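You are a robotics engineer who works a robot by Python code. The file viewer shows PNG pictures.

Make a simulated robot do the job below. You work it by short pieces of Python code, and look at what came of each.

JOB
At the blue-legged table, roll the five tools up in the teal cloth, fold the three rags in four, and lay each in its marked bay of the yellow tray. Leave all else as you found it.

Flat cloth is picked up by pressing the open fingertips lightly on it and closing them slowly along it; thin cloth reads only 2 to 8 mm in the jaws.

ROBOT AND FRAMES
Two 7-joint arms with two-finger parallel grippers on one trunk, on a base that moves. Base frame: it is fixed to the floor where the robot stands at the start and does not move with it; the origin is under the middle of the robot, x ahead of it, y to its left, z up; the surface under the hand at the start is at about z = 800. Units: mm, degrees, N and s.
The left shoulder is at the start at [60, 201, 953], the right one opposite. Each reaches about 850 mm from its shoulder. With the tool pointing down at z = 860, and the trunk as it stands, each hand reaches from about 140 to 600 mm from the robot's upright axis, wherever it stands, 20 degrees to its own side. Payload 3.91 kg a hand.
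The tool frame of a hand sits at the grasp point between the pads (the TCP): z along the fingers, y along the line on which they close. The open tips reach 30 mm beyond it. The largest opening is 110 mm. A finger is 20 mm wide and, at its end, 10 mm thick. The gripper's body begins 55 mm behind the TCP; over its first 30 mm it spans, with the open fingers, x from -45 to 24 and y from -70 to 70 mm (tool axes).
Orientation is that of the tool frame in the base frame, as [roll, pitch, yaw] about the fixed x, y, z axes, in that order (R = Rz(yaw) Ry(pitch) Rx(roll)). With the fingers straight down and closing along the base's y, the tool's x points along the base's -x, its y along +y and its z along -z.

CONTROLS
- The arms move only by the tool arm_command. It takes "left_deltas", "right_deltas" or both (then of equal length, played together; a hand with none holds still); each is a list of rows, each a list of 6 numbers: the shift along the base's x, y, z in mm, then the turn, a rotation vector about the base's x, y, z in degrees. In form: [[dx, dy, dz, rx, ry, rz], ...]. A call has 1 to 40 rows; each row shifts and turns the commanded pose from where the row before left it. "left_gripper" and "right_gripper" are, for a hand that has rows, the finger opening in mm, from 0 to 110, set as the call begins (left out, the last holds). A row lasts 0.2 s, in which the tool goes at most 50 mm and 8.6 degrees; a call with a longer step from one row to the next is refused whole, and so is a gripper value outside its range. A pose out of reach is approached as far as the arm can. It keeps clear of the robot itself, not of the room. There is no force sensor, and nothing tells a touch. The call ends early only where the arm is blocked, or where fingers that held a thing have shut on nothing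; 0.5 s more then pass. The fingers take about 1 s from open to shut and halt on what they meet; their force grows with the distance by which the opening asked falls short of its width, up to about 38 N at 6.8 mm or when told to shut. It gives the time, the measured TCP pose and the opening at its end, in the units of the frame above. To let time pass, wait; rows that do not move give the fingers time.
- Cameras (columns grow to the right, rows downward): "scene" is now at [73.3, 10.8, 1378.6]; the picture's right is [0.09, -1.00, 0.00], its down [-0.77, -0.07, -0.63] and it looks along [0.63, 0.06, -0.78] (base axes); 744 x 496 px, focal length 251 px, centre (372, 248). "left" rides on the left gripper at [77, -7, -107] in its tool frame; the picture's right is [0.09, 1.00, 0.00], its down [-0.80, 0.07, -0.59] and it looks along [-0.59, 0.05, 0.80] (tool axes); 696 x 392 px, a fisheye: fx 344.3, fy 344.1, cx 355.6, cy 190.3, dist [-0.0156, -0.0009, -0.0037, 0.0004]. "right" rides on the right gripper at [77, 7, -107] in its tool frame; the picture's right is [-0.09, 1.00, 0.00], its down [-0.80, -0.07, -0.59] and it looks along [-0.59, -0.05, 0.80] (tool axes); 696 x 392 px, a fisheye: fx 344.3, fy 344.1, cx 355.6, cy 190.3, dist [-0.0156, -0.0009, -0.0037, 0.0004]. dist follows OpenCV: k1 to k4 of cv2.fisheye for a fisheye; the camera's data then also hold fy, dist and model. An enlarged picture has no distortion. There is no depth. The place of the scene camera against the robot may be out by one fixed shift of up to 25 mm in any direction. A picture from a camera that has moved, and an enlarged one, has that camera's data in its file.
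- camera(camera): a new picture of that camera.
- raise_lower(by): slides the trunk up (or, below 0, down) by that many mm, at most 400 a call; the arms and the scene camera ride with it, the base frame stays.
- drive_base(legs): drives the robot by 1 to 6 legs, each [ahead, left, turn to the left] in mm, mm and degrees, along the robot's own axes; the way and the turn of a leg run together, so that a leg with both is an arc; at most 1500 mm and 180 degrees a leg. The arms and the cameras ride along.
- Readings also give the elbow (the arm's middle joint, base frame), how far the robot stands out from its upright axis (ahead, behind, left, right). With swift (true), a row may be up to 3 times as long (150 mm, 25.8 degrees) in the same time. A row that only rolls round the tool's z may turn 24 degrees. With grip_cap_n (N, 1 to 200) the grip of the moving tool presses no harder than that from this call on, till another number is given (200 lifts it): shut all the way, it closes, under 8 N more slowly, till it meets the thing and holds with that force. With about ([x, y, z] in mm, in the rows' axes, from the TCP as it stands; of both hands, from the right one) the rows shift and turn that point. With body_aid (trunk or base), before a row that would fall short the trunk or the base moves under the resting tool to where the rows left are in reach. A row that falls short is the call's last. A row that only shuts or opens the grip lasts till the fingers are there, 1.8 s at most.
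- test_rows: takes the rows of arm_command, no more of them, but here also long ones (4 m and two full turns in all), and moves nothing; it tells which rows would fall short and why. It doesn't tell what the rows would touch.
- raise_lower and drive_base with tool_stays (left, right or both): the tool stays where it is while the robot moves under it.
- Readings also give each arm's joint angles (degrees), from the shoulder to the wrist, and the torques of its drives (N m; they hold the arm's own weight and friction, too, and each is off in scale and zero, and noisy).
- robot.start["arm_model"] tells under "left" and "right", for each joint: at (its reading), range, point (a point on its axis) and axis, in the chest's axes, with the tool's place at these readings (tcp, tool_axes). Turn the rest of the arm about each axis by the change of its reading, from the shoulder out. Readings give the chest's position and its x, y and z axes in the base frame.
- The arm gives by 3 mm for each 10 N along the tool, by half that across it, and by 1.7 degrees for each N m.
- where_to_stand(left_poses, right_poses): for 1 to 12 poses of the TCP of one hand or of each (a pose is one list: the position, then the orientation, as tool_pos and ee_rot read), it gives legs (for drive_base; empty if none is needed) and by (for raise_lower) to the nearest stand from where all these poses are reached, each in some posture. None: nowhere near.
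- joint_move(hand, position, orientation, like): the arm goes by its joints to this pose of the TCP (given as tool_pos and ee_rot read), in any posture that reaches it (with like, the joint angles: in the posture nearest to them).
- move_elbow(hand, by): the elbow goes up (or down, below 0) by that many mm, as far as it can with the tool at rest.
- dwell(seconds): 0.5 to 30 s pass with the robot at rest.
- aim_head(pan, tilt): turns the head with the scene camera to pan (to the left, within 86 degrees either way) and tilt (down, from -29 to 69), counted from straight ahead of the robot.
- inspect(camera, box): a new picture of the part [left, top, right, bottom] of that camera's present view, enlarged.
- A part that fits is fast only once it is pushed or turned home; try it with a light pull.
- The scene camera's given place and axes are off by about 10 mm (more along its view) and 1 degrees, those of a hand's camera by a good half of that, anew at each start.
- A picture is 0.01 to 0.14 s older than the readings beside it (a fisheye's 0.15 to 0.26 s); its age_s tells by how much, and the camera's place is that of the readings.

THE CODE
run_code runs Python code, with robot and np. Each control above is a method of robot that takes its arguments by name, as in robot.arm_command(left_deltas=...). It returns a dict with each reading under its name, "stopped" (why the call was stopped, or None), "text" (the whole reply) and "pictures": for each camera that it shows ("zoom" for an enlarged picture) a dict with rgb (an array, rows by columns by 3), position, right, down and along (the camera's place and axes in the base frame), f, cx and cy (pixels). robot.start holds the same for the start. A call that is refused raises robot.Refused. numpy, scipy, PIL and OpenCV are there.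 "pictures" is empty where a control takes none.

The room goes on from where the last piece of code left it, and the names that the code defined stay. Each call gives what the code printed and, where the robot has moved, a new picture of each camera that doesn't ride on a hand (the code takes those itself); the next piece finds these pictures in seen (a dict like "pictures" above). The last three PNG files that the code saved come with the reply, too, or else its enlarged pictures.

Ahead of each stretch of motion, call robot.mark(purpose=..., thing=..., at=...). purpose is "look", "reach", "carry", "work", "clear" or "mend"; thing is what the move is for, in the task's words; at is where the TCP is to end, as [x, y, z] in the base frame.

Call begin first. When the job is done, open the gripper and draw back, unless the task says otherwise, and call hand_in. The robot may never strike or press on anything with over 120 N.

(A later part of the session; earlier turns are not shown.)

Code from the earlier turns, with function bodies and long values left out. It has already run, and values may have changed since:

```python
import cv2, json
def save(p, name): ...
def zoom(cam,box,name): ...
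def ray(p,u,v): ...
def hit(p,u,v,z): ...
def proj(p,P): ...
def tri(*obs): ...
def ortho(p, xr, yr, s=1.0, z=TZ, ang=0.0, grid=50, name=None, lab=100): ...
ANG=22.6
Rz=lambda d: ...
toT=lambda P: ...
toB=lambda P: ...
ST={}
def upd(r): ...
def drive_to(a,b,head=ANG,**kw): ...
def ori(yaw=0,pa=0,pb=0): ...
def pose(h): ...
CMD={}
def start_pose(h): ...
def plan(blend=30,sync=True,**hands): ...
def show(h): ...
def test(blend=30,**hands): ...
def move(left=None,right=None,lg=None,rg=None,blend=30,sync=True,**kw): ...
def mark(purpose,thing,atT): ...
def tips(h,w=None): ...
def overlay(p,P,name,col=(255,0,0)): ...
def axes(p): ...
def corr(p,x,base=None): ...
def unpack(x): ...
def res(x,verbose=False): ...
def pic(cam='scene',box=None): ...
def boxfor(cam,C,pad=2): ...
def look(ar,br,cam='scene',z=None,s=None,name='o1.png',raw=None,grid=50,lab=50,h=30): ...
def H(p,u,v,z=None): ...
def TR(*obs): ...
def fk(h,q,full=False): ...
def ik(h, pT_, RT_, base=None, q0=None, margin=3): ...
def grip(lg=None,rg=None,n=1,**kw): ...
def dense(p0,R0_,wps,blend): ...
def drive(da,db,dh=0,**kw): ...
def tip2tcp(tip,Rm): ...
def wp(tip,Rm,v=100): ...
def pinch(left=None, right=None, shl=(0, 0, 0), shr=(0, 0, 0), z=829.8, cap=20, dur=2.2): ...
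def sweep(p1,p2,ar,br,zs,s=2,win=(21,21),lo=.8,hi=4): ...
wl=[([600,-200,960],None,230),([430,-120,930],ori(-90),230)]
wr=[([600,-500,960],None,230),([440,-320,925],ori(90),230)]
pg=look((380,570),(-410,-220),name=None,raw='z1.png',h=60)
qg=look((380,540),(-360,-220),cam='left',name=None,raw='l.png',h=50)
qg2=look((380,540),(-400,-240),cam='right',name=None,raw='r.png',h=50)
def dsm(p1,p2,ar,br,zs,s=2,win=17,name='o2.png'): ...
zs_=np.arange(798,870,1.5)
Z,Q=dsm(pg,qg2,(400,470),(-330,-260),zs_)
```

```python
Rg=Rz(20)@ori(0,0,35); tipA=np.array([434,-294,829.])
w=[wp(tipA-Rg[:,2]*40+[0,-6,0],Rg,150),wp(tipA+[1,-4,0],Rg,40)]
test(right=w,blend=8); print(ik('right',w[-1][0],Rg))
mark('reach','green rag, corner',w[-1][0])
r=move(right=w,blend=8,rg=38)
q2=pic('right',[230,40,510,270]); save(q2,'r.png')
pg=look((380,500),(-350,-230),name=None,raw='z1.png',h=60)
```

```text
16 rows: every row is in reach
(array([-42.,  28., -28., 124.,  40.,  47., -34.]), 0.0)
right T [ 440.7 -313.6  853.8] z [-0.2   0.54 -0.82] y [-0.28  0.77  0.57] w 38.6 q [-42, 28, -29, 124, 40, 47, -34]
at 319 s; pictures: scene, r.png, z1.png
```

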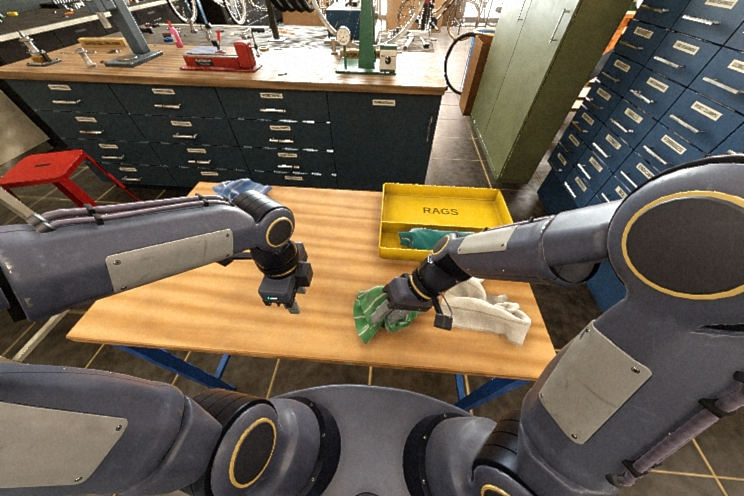

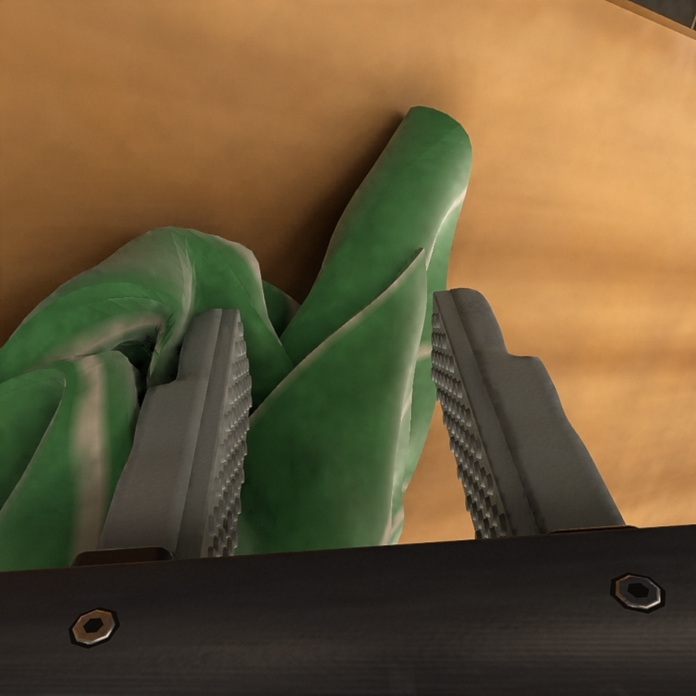

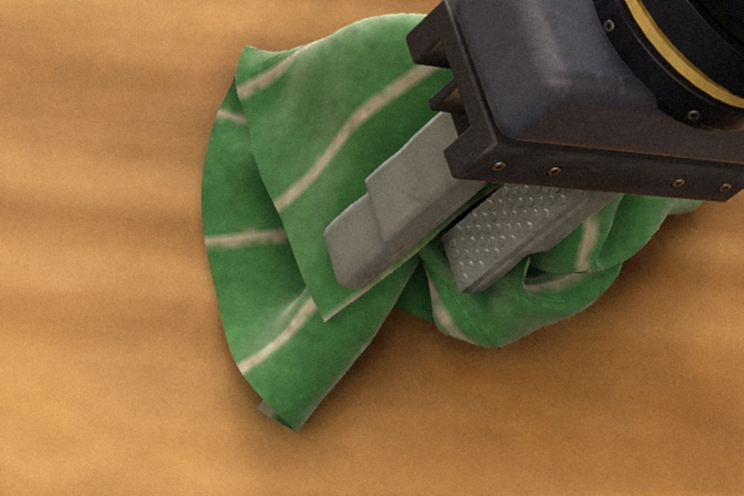

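```python
def intool(h,P):
    p_,Rm=pose(h); return ((np.array(P)-p_)@Rm).round(1)
A,e=TR((pg,325,321),(q2,423,248)); print(A,e,intool('right',A))
B,e=TR((pg,296,431),(q2,425,108)); print(B,e)
# points along the free edge, on the plane through A
for uv in((350,318),(290,375),(255,415)):
    print(uv,[intool('right',H(q2,*uv,z)).tolist() for z in(828,835)])
```

```text
[ 415.7 -273.2  823.4] [0.1, 0.1] [ 9.7 20.9 51.5]
[ 387.  -266.6  806.2] [0.3, 0.3]
(350, 318) [[3.2, 3.1, 33.5], [7.6, 2.9, 24.9]]
(290, 375) [[-4.0, -10.4, 24.2], [0.9, -9.8, 16.1]]
(255, 415) [[-9.7, -18.3, 18.7], [-4.5, -17.2, 11.0]]
at 319 s; pictures: none, as the robot has not moved
```

```python
p0,Rm=start_pose('right')
r=move(right=[(p0+Rm@np.array([3,5,11.])+[0,0,4],None,12)],rg=9)
q2=pic('right',[230,40,510,270]); save(q2,'r.png')
pg=look((380,500),(-350,-230),name=None,raw='z1.png',h=60)
```

```text
right T [ 434.4 -304.6  852. ] z [-0.2   0.54 -0.82] y [-0.28  0.77  0.57] w 8.9 q [-44, 28, -29, 125, 42, 46, -34]
at 321 s; pictures: scene, r.png, z1.png
```

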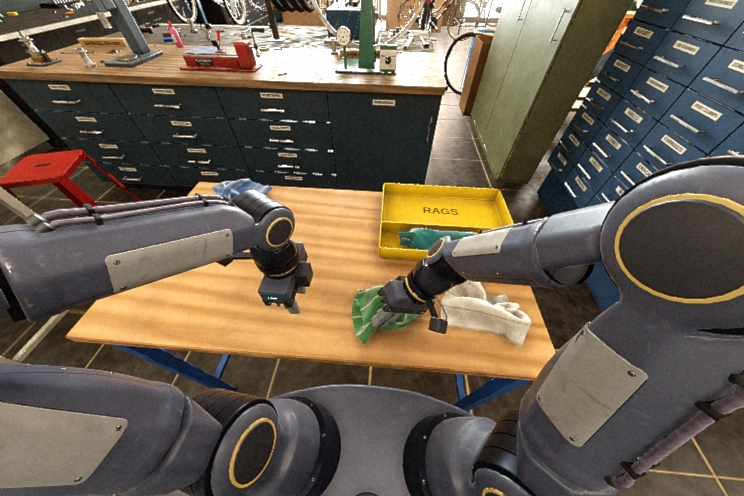

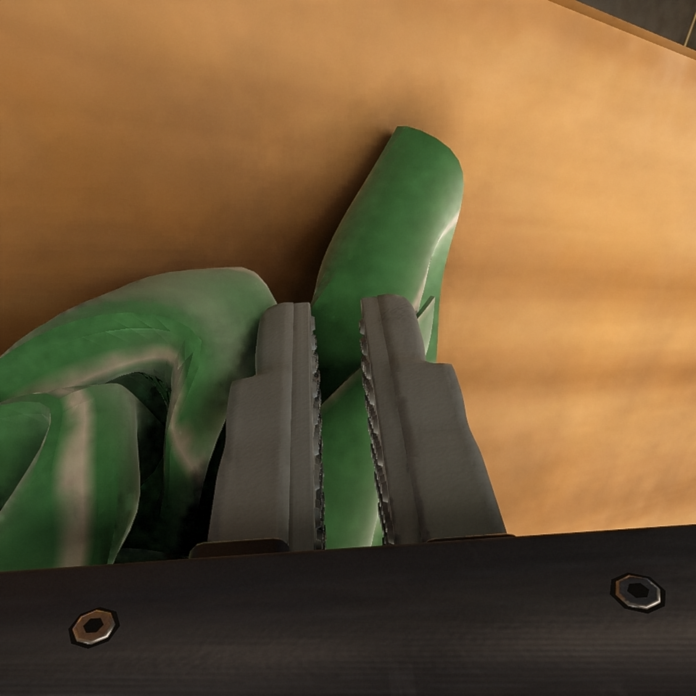

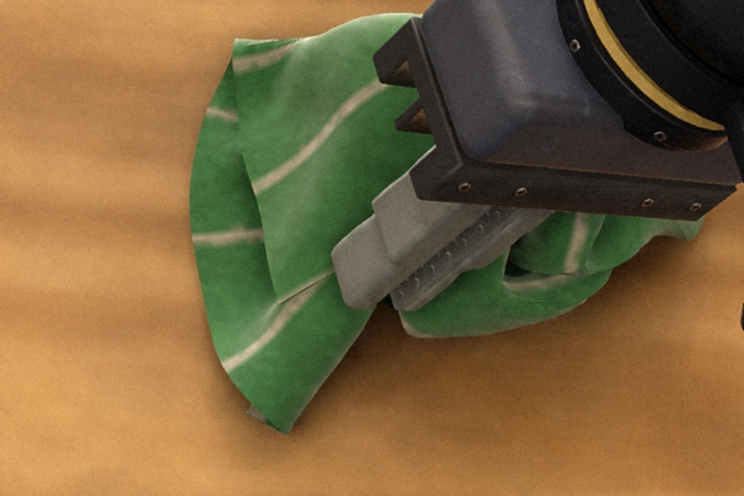

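```python
p0,Rm=start_pose('right')
mark('mend','green rag, near left corner',[392,-262,865])
r=move(right=[(p0-Rm[:,2]*25+[-5,0,15],None,100),([470,-470,960],ori(20,0,35),220)],left=[([420,-150,925],ori(-70),100),([392,-262,880],ori(-20),200)],lg=30,rg=40)
q=look((360,440),(-300,-225),cam='left',name=None,raw='l.png',h=25)
pg=look((360,480),(-330,-210),name=None,raw='z1.png',h=40)
```

```text
left T [ 391.8 -263.1  879.5] z [-0.  0. -1.] y [ 0.34  0.94 -0.  ] w 30.0 q [-29, 19, 19, 127, -24, 54, 45]
right T [ 469.8 -469.7  960.4] z [-0.    0.57 -0.82] y [-0.34  0.77  0.54] w 40.0 q [-38, 0, -42, 117, 16, 65, -32]
at 324 s; pictures: scene, l.png, z1.png
```

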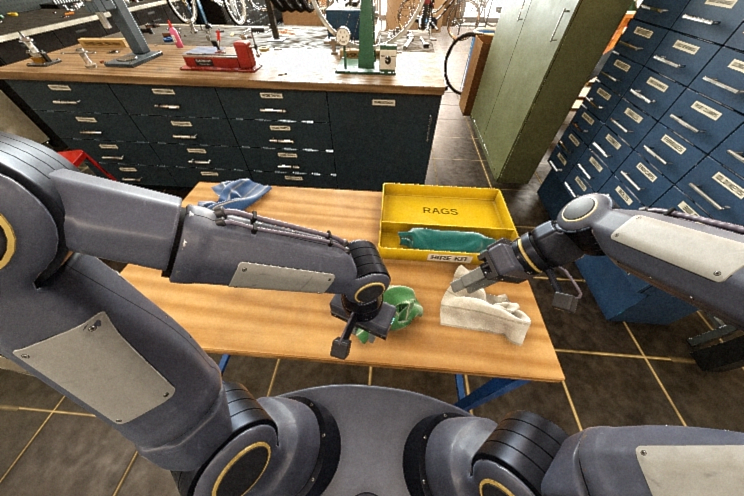

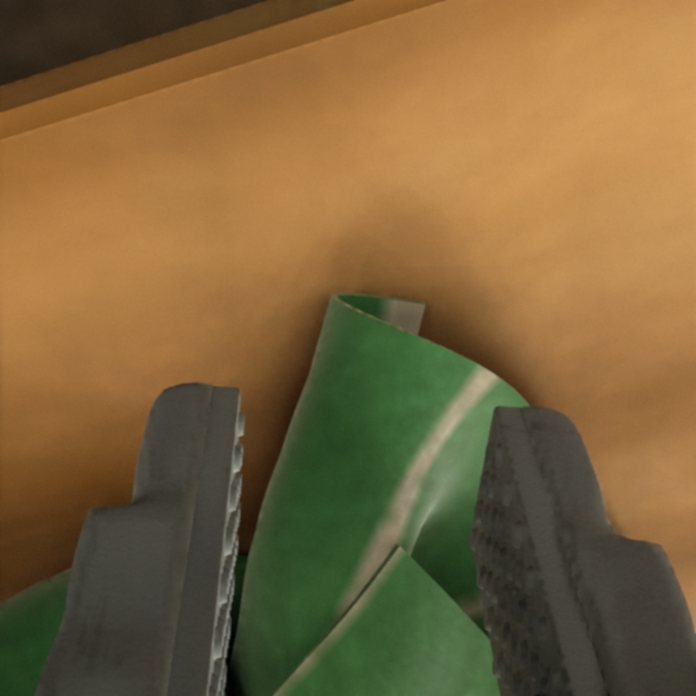

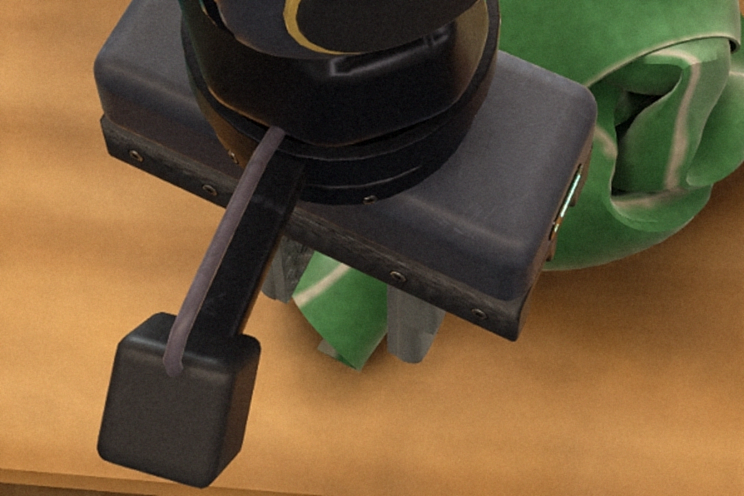

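```python
F,e=TR((pg,360,371),(q,333,296)); print('fold',F,e); Bc,e=TR((pg,318,347),(q,425,305)); print('corner',Bc,e); print('stripe',TR((pg,297,301),(q,487,372)))
print('fold line',H(q,300,410,808),H(q,260,520,810))
```

```text
fold [ 384.3 -264.2  810.4] [0.3, 0.3]
corner [ 389.8 -251.2  810.3] [0.2, 0.2]
stripe (array([ 401.7, -243.9,  813.4]), [0.6, 0.6])
fold line [ 402.4 -274.5  808. ] [ 419.4 -286.4  810. ]
at 324 s; pictures: none, as the robot has not moved
```

```python
mark('reach','green rag, corner',[393,-265,832])
r=move(left=[([393,-265,850],ori(-30),70),([393,-265,832],None,35)],lg=28,blend=3)
grip(lg=0,grip_cap_n=20)
q=pic('left',[230,40,510,270]); save(q,'l.png')
if ST['left_grip_width']>1:
    mark('work','lift the green rag by its corner',[450,-200,1010])
    r=move(left=[([398,-255,880],None,100),([450,-190,1010],ori(-60),170)])
pg=look((360,600),(-430,-130),name=None,raw='z1.png',h=200)
```

```text
left T [ 392.9 -265.5  832.5] z [ 0.  0. -1.] y [0.5  0.87 0.01] w 26.7 q [-29, 26, 17, 130, -32, 44, 42]
t 327.0 w 2.2 40.0
left T [ 450.2 -189.6 1009.8] z [ 0.  0. -1.] y [0.87 0.5  0.  ] w 2.4 q [-15, 5, 21, 109, -18, 80, -18]
at 330 s; pictures: scene, l.png, z1.png
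```

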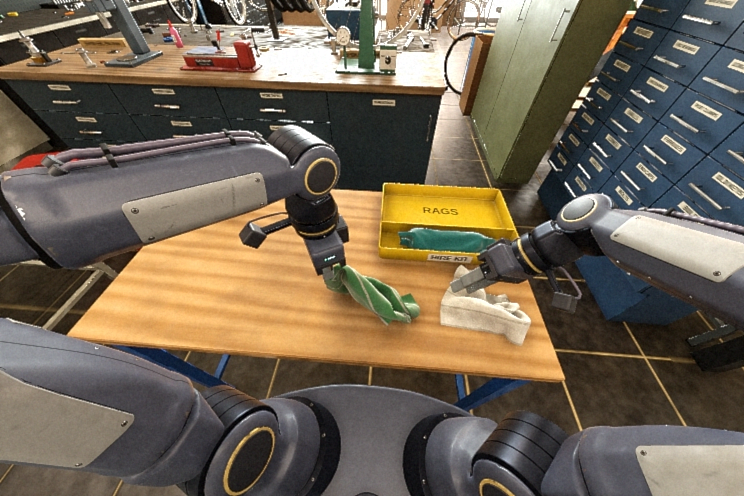

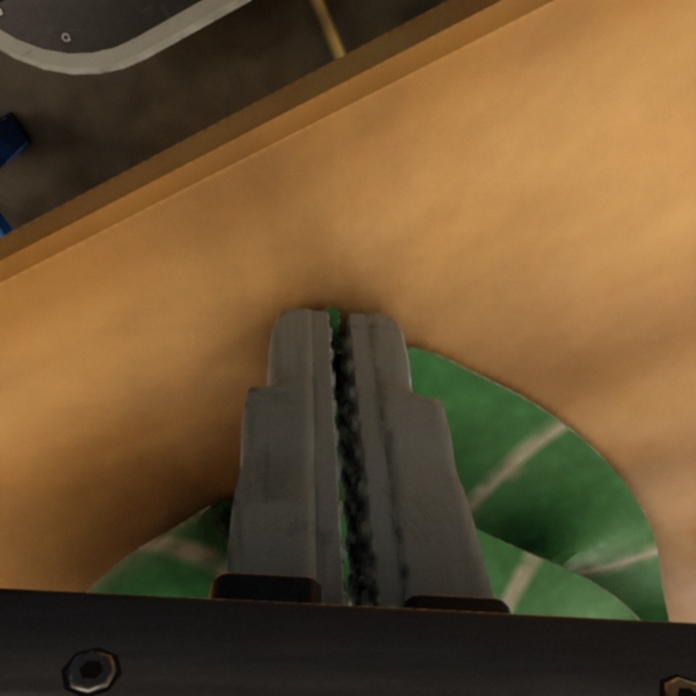

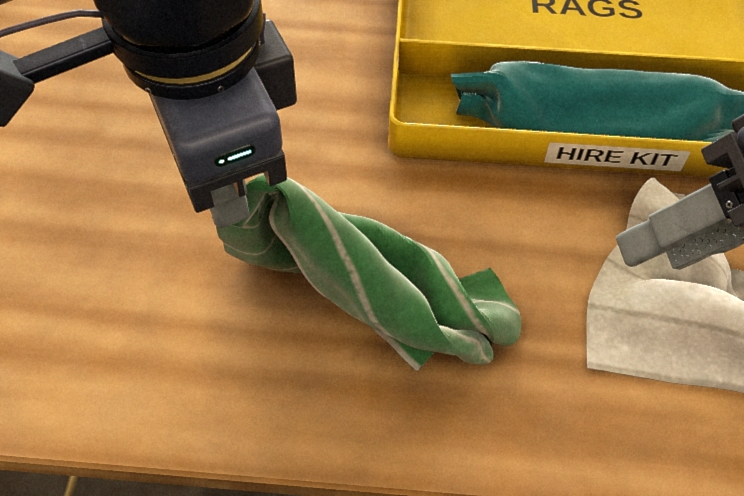

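```python
mark('work','let the green rag hang free',[520,-220,1240])
r=upd(robot.raise_lower(by=185)); CMD.clear(); print(ST['trunk travel left (down, up)'],toT(ST['chest position']))
r=move(left=[([520,-220,1240],ori(-70),150)],right=[([480,-520,1080],ori(20,0,45),150)])
pg=pic('scene',[270,190,500,400]); save(pg,'z1.png')
q2=pic('right'); save(q2,'r.png')
```

```text
[-582.0, 8.0] [ 132.44125539 -296.46179159 1137.1       ]
left T [ 519.8 -219.9 1240.8] z [-0. -0. -1.] y [ 0.94  0.34 -0.  ] w 2.4 q [-15, 17, 24, 88, -22, 89, -28]
right T [ 480.1 -520.7 1080. ] z [ 0.    0.71 -0.7 ] y [-0.35  0.66  0.66] w 40.0 q [-19, 17, -50, 116, 36, 71, -69]
at 334 s; pictures: scene, z1.png, r.png
```

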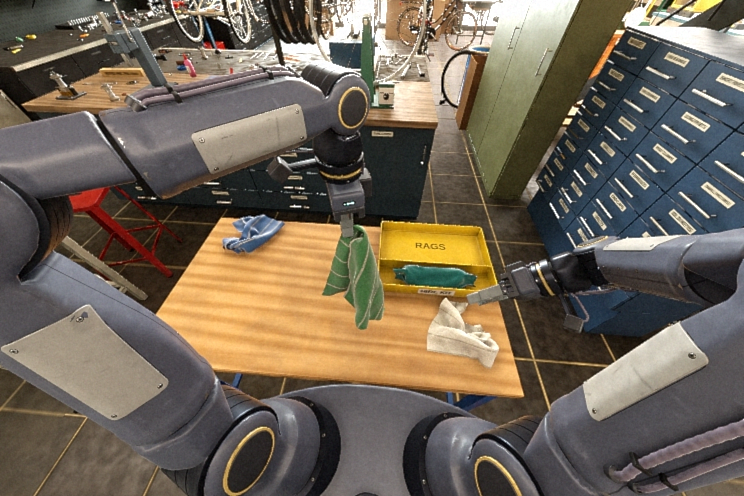

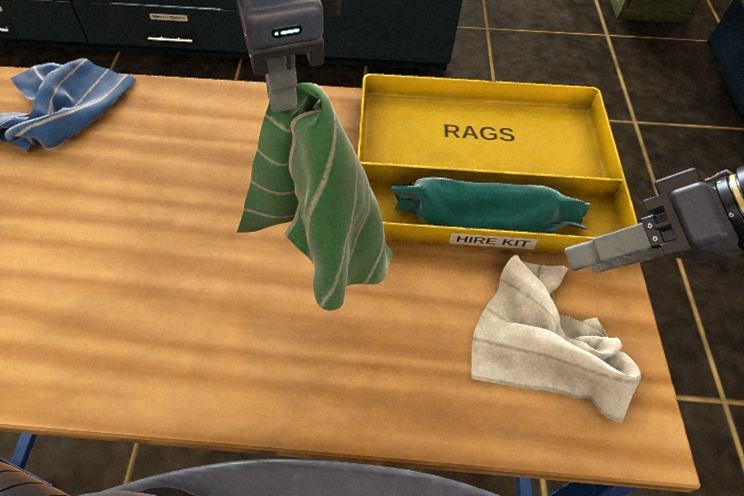

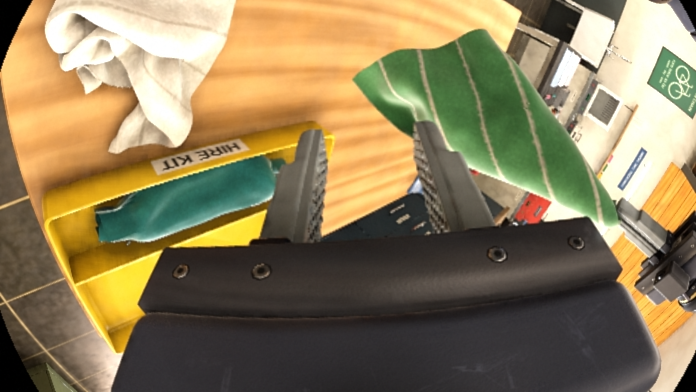

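```python
pg=pic('scene',[305,215,405,335]); save(pg,'z1.png')
q2=pic('right',[340,10,640,260]); save(q2,'r.png')
q=pic('left'); save(q,'l.png')
```

```text
at 337 s; pictures: z1.png, r.png, l.png
```

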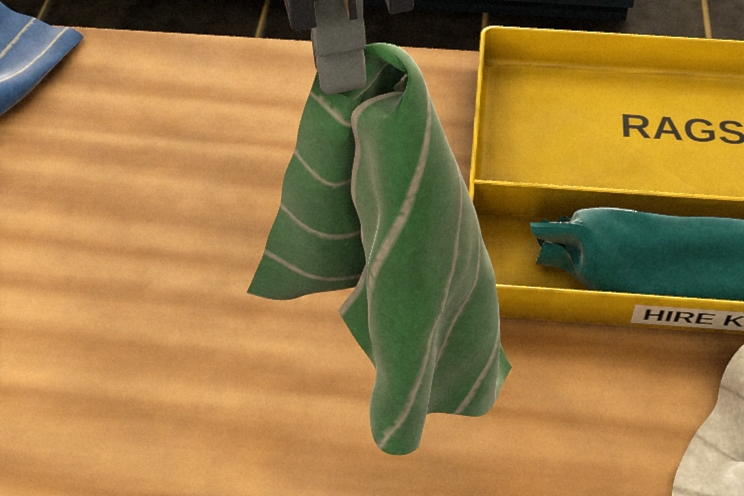

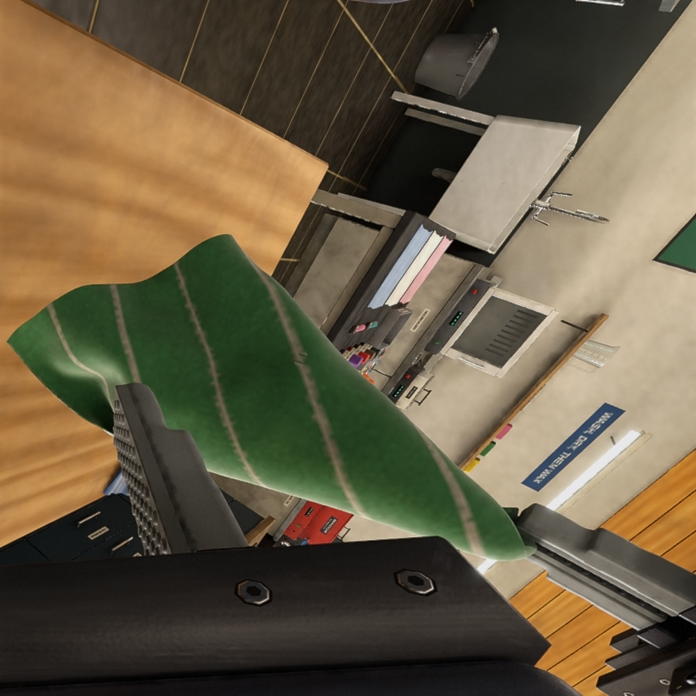

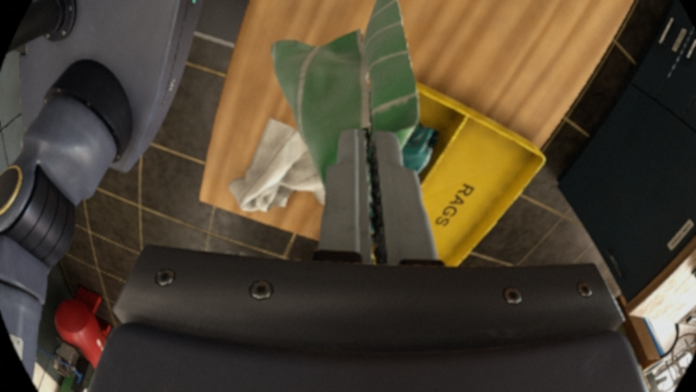

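```python
q=pic('left',[260,0,460,150]); save(q,'l.png')
print('D',TR((pg,511,368),(q2,8,341)))
```

```text
D (array([ 552.3, -317.4,  875.7]), [2.3, 2.3])
at 339 s; pictures: l.png
```

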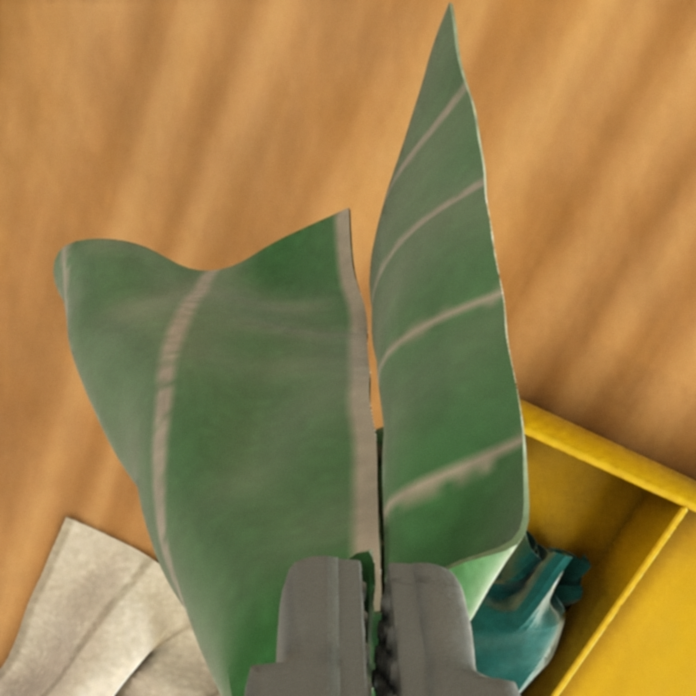

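```python
A,e=TR((pg,247,292),(q,450,4)); print('A',A,e)
S1,e=TR((pg,265,252),(q,467,85)); print('S1',S1,e)
S2,e=TR((pg,280,203),(q,484,182)); print('S2',S2,e)
S3,e=TR((pg,296,151),(q,502,294)); print('S3',S3,e)
S4,e=TR((pg,311,92),(q,524,440)); print('S4',S4,e)
C_,e=TR((pg,340,312),(q,349,209)); print('C',C_,e)
print([round(float(np.linalg.norm(x-y)),1) for x,y in((A,S1),(S1,S2),(S2,S3),(S3,S4))], intool('left',A))
```

```text
A [ 514.4 -148.8 1014.5] [0.7, 0.7]
S1 [ 522.9 -162.  1047.2] [1.1, 1.1]
S2 [ 529.4 -174.9 1089.1] [0.8, 0.8]
S3 [ 535.  -187.  1129.9] [1.0, 1.0]
S4 [ 539.6 -198.5 1173.1] [0.8, 0.8]
C [ 512.1 -204.9 1002.2] [1.4, 1.4]
[36.3, 44.3, 42.9, 44.9] [ 68.8  19.4 226.3]
at 339 s; pictures: none, as the robot has not moved
```

```python
wl=[([520,-185,1230],ori(10),200),([520,-150,1220],ori(90),200)]; wr=[([485,-440,1030],ori(55,0,58),200),([490,-335,1000],ori(90,0,70),200)]
test(left=wl,right=wr)
mark('reach','green rag, second corner',wr[-1][0])
r=move(left=wl,right=wr,rg=44)
pg=pic('scene',[290,215,410,345]); save(pg,'z1.png')
q2=pic('right',[200,0,540,270]); save(q2,'r.png')
q=pic('left',[260,0,460,150]); save(q,'l.png')
```

```text
22 rows: every row is in reach
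left T [ 520.2 -149.5 1219.4] z [-0.  0. -1.] y [-1.    0.01  0.  ] w 2.4 q [-23, 10, 2, 95, -18, 84, 118]
right T [ 489.6 -336.1 1000.5] z [-0.    0.94 -0.34] y [-1. -0. -0.] w 44.0 q [-5, 44, -17, 124, 76, 64, -167]
at 346 s; pictures: scene, z1.png, r.png, l.png
```

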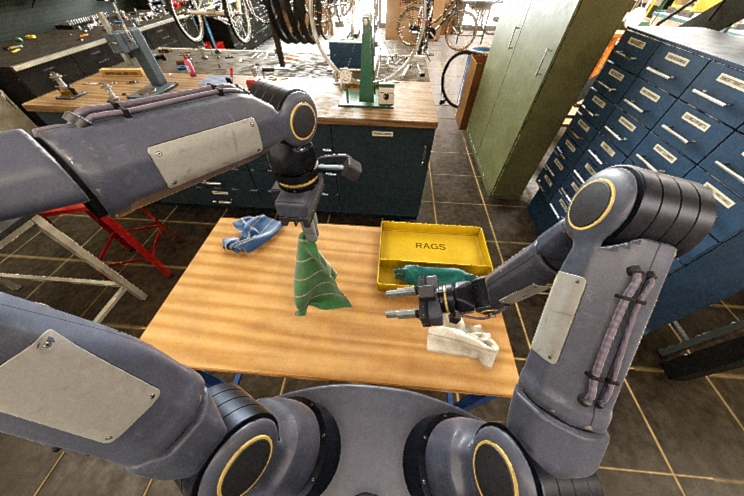

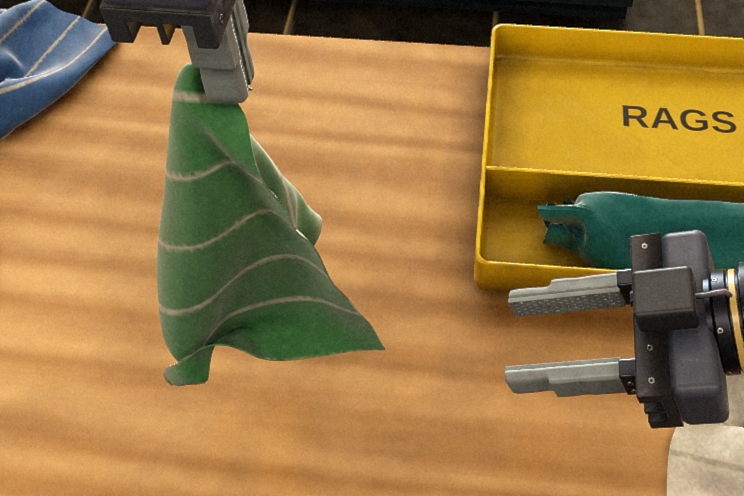

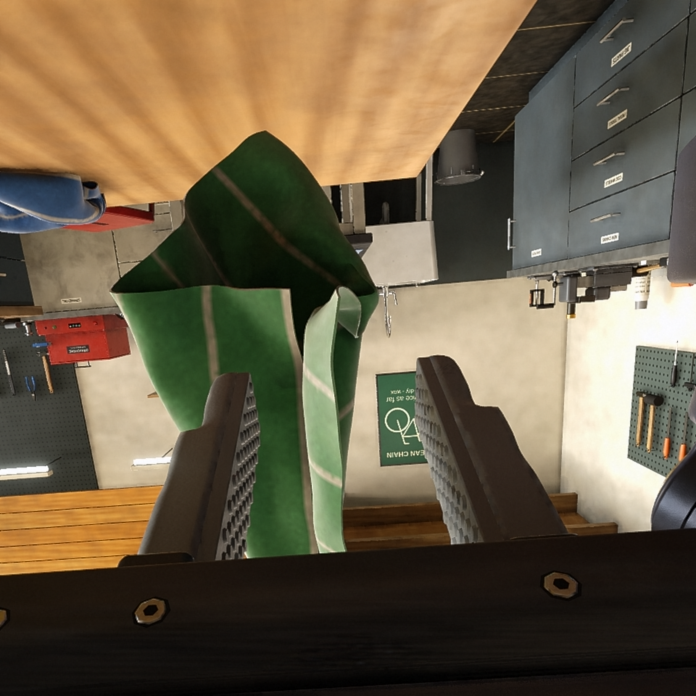

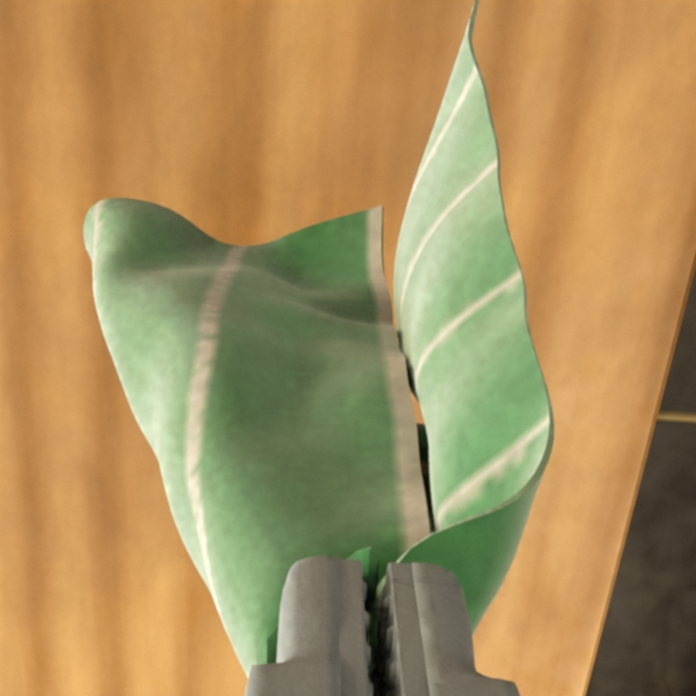

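```python
A,e=TR((pg,385,349),(q2,358,338)); print('A',A,e,intool('right',A))
S1,e=TR((pg,360,315),(q,475,68)); print('S1',S1,e,intool('right',S1))
print('low edge',TR((pg,272,360),(q2,342,287)))
Rg=ori(90,0,66); tip=A+np.array([2.5,21,7]); 
w=[wp(tip-Rg[:,2]*45,Rg,120),wp(tip,Rg,60)]; test(right=w,blend=10); print(ik('right',w[-1][0],Rg))
```

```text
A [ 479.6 -224.7  979.8] [1.5, 1.5] [-18.5   9.7 111.8]
S1 [ 491.6 -207.6 1004.4] [0.5, 0.5] [-47.4  -2.5 119.5]
low edge (array([ 480. , -145.7,  955.6]), [1.5, 1.5])
8 rows: every row is in reach
(array([ -19.,   48.,   -9.,  124.,   95.,   51., -167.]), 0.0)
at 347 s; pictures: scene
```

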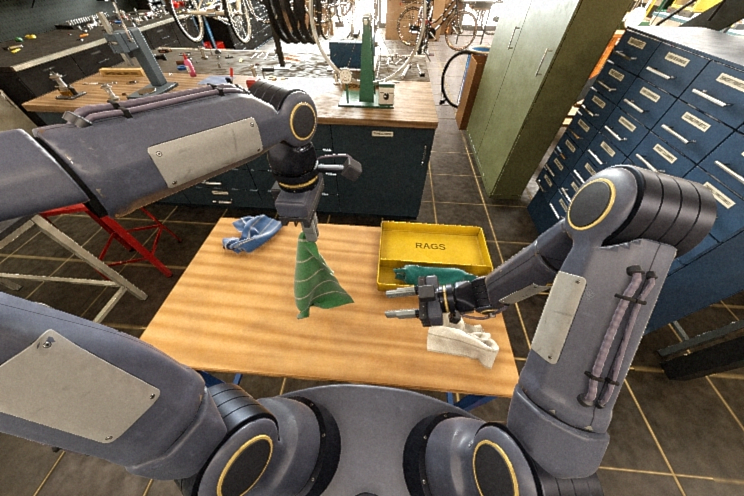

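```python
pg=pic('scene',[290,215,410,345]); save(pg,'z1.png')
q2=pic('right',[200,0,540,270]); save(q2,'r.png')
```

```text
at 347 s; pictures: z1.png, r.png
```

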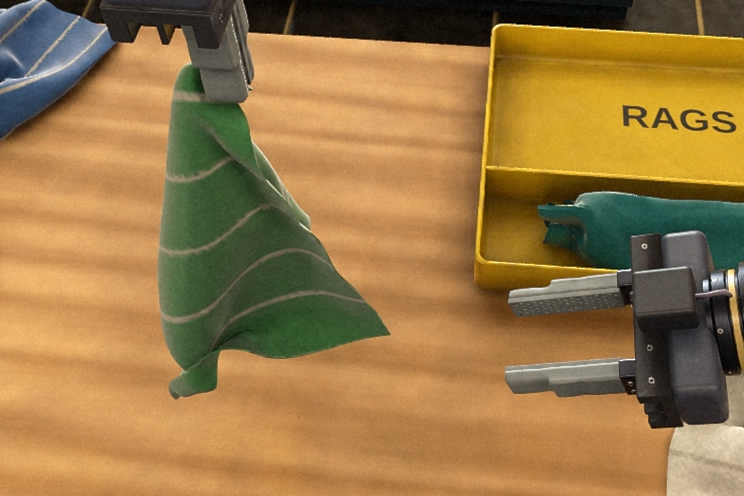

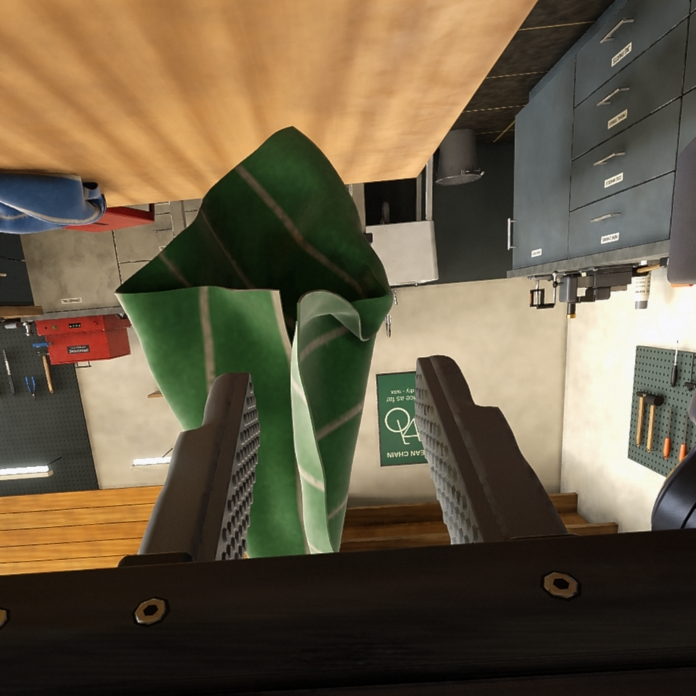

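```python
Rg=ori(90,0,66); tip=np.array([488,-203,979.])
mark('reach','green rag, second corner',tip2tcp(tip,Rg))
r=move(right=[wp(tip-Rg[:,2]*45,Rg,120),wp(tip,Rg,60)],blend=10,rg=56)
pg=pic('scene',[310,260,390,330]); save(pg,'z1.png')
q2=pic('right',[200,0,540,270]); save(q2,'r.png')
```

```text
right T [ 488.  -231.5  990.7] z [-0.    0.92 -0.4 ] y [-1. -0. -0.] w 55.9 q [-18, 49, -8, 123, 94, 52, -168]
at 349 s; pictures: scene, z1.png, r.png
```

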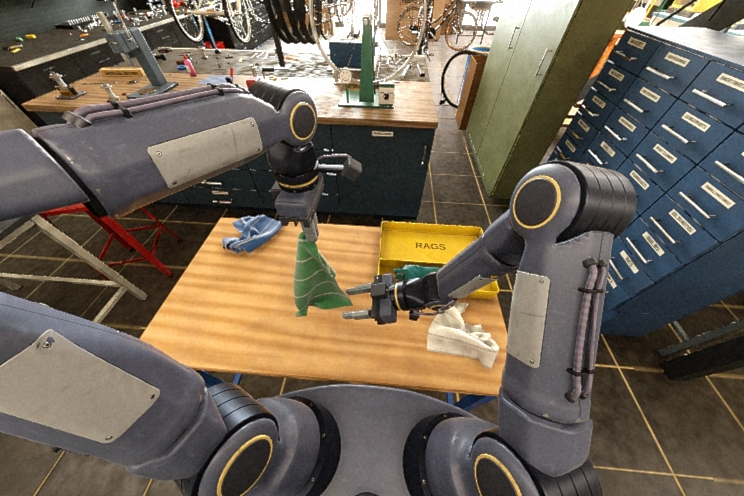

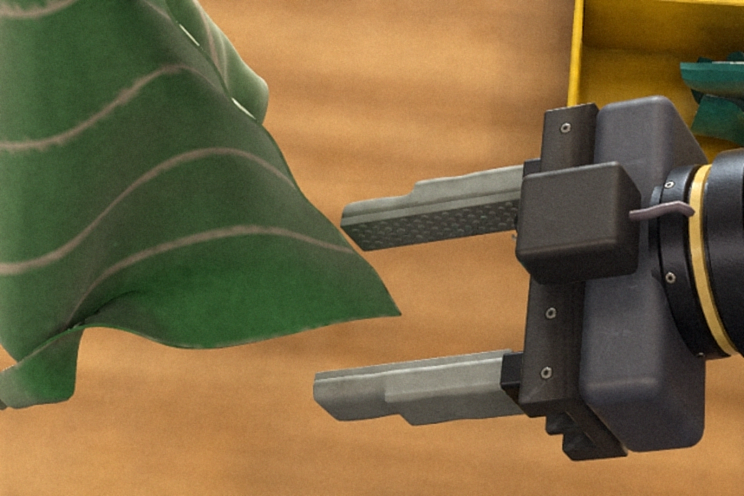

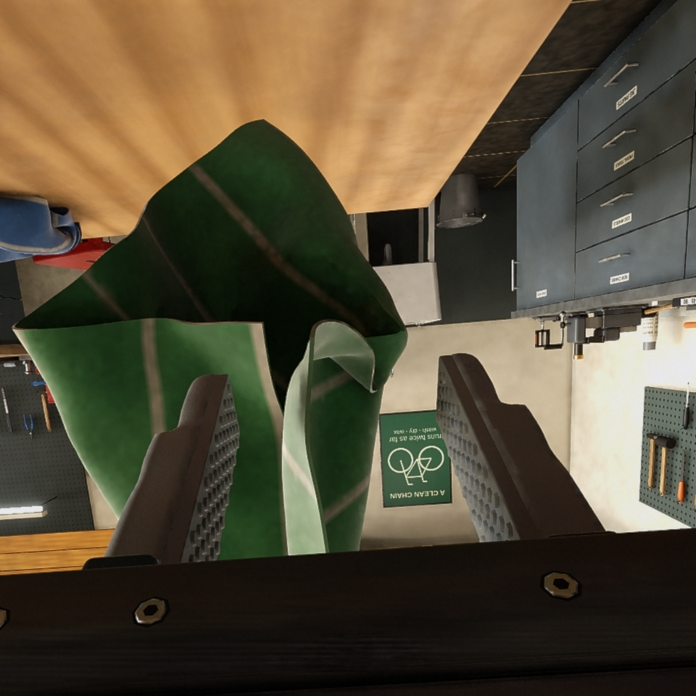

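```python
A,e=TR((pg,401,314),(q2,375,391)); print('A',A,e,intool('right',A))
grip(rg=0,grip_cap_n=20)
if ST['right_grip_width']>1:
    mark('work','spread the green rag',[500,-400,1130])
    wl=[([510,-170,1180],ori(90),150),([500,-195,1130],ori(90),150)]; wr=[([495,-320,1050],ori(90,0,35),150),([500,-400,1130],ori(90),150)]
    test(left=wl,right=wr); r=move(left=wl,right=wr)
pg=pic('scene',[290,215,480,350]); save(pg,'z1.png')
q2=pic('right',[200,0,540,270]); save(q2,'r.png')
```

```text
A [ 482.8 -225.5  977.8] [4.9, 4.9] [ 9.4  5.2 10.7]
t 352.2 w 2.4 1.9
10 rows: every row is in reach
left T [ 500.1 -194.7 1129. ] z [-0.  0. -1.] y [-1.    0.01  0.  ] w 2.4 q [-25, 15, 3, 109, -20, 67, 127]
right T [ 499.7 -400.9 1130.1] z [-0. -0. -1.] y [-1.   -0.01  0.  ] w 1.9 q [-72, 23, -55, 109, -1, 64, -72]
at 355 s; pictures: scene, z1.png, r.png
```

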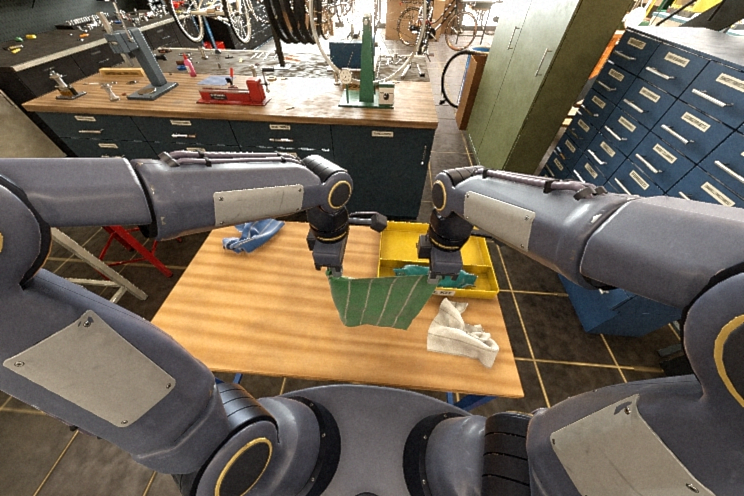

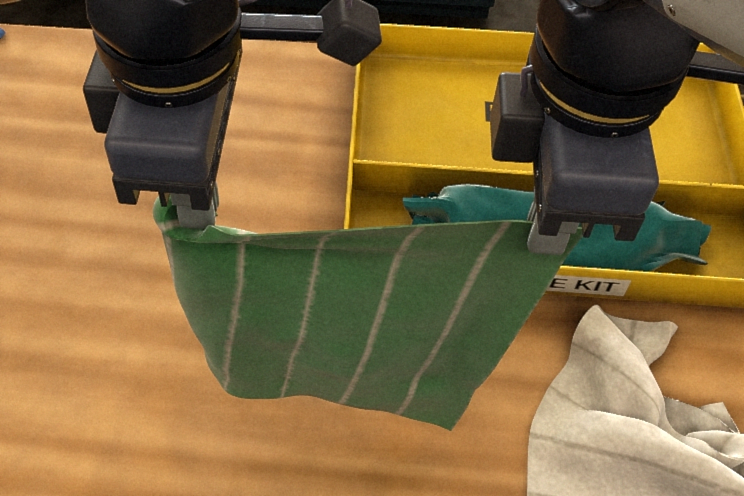

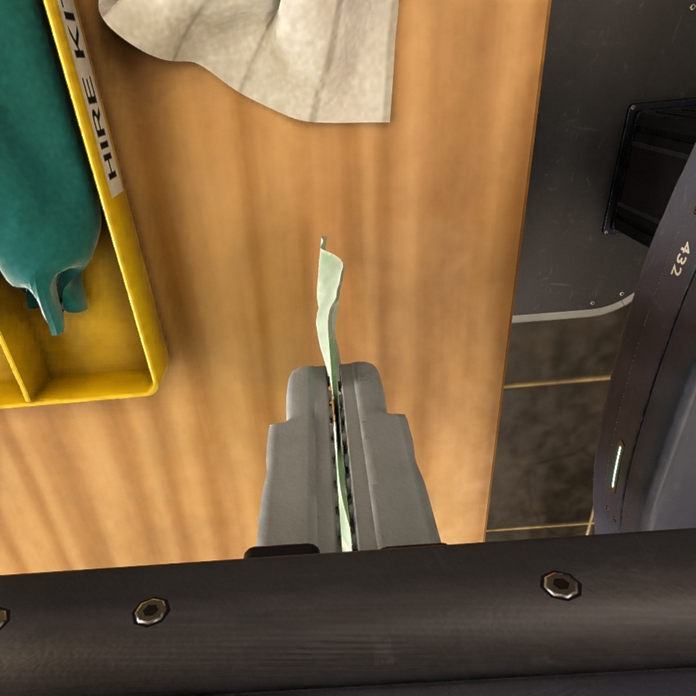

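```python
wl=[wp([500,-193,1102],ori(90,0,-62),100)]
test(left=wl); print(ik('left',wl[0][0],wl[0][1]))
r=move(left=wl)
pg=pic('scene',[290,215,480,350]); save(pg,'z1.png')
q=pic('left',[200,0,540,270]); save(q,'l.png')
```

```text
9 rows: every row is in reach
(array([ 13.,  16.,  -1., 118.,  45.,  67.,  49.]), 0.0)
left T [ 498.7 -166.4 1115.4] z [-0.   -0.88 -0.47] y [-1.  0.  0.] w 2.4 q [12, 16, -2, 118, 45, 66, 49]
at 361 s; pictures: scene, z1.png, l.png
```

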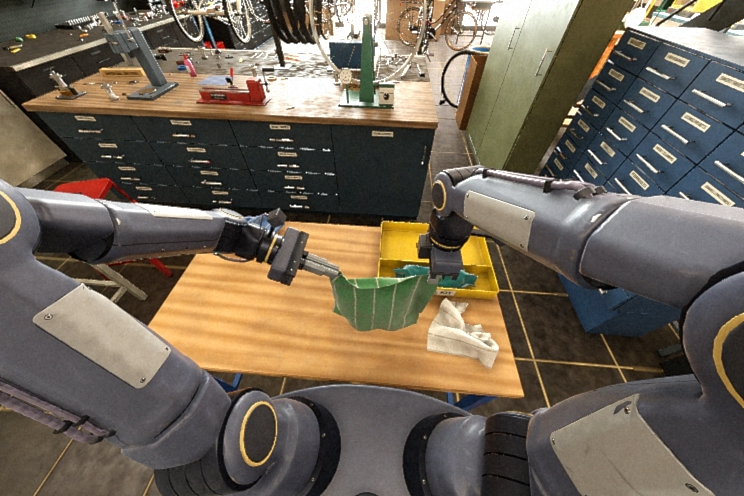

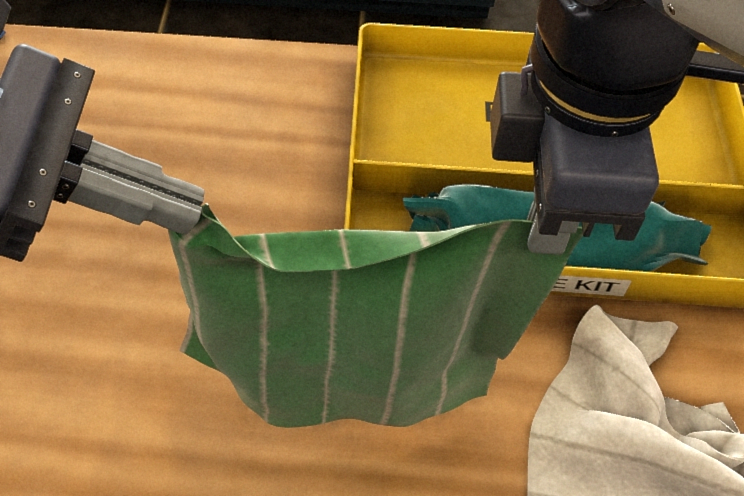

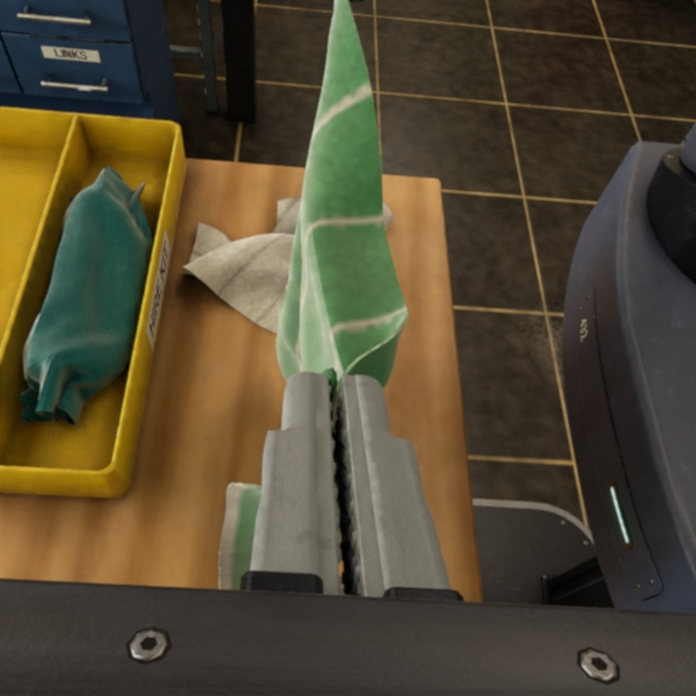

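```python
r=move(left=[wp([500,-169,1100],ori(90,0,-62),50)])
pg=pic('scene',[290,215,480,350]); save(pg,'z1.png')
q=pic('left',[200,0,540,270]); save(q,'l.png')
q2=pic('right',[200,0,540,270]); save(q2,'r.png')
```

```text
left T [ 499.5 -142.4 1113.2] z [-0.   -0.88 -0.47] y [-1.  0. -0.] w 2.4 q [15, 16, -4, 117, 43, 70, 48]
at 363 s; pictures: scene, z1.png, l.png, r.png
```

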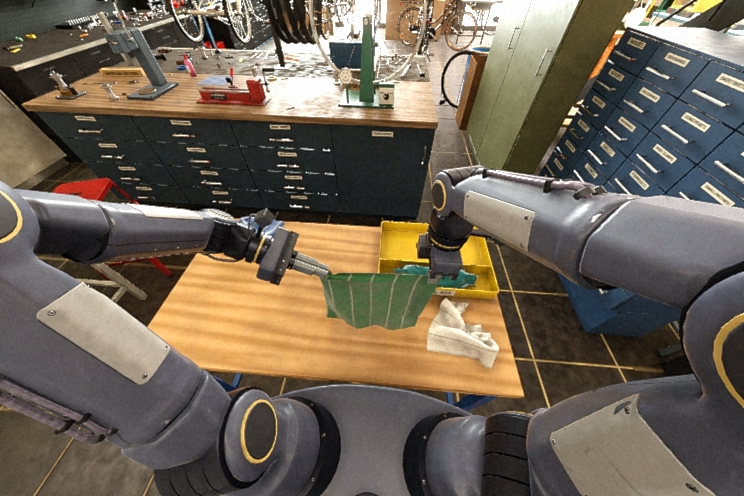

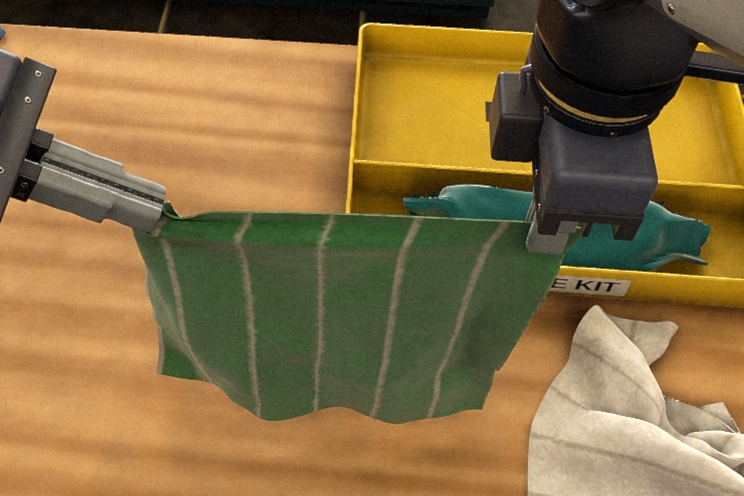

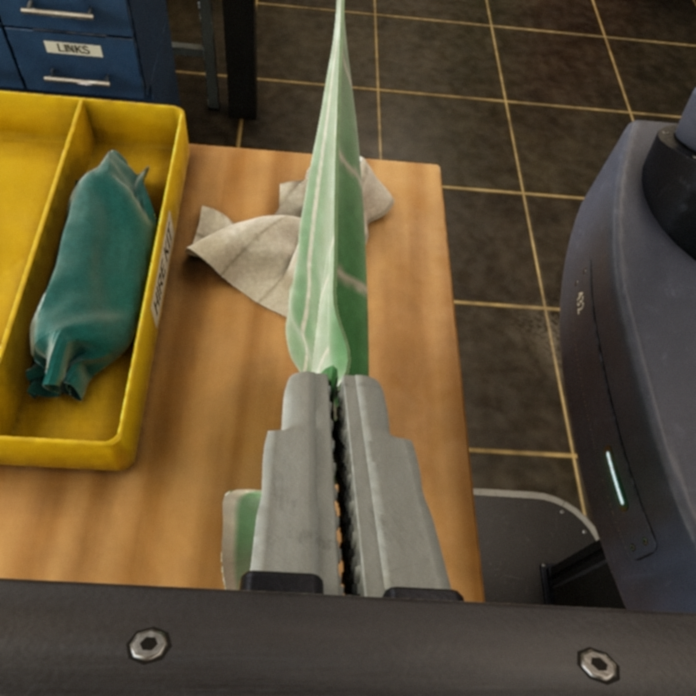

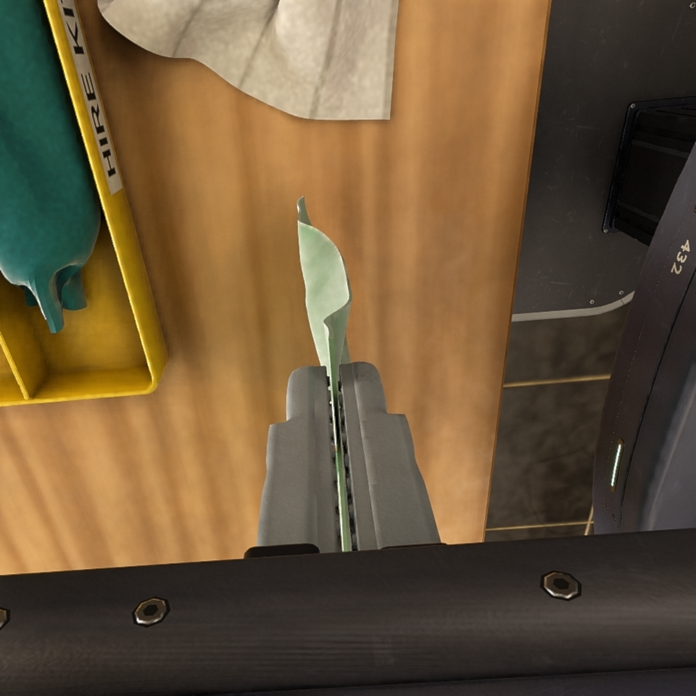

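```python
p=pic('scene'); save(p,'s0.png')
show('left'); show('right')
```

```text
left T [ 499.5 -142.4 1113.2] z [-0.   -0.88 -0.47] y [-1.  0. -0.] w 2.4 q [15, 16, -4, 117, 43, 70, 48]
right T [ 499.8 -399.8 1130.2] z [-0.  0. -1.] y [-1.   -0.01  0.  ] w 1.9 q [-71, 23, -54, 109, -1, 64, -72]
at 363 s; pictures: s0.png
```

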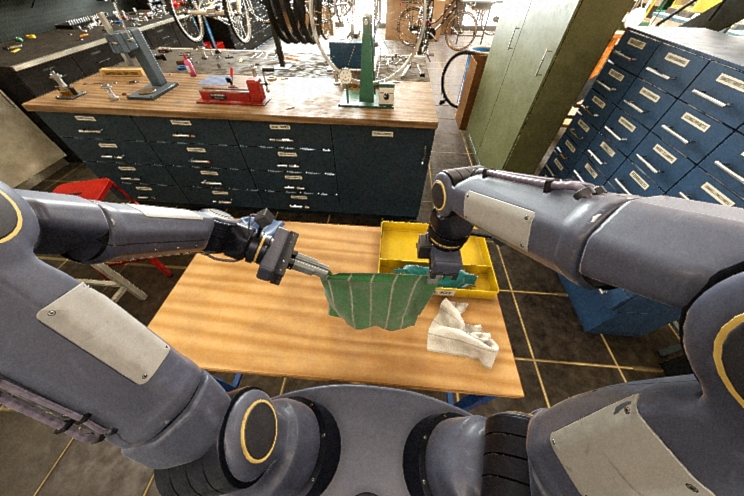

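```python
p=pic('scene',[300,230,470,345]); save(p,'z1.png')
q=pic('left'); save(q,'z2.png')
q2=pic('right'); save(q2,'z3.png')
```

```text
at 363 s; pictures: z1.png, z2.png, z3.png
```

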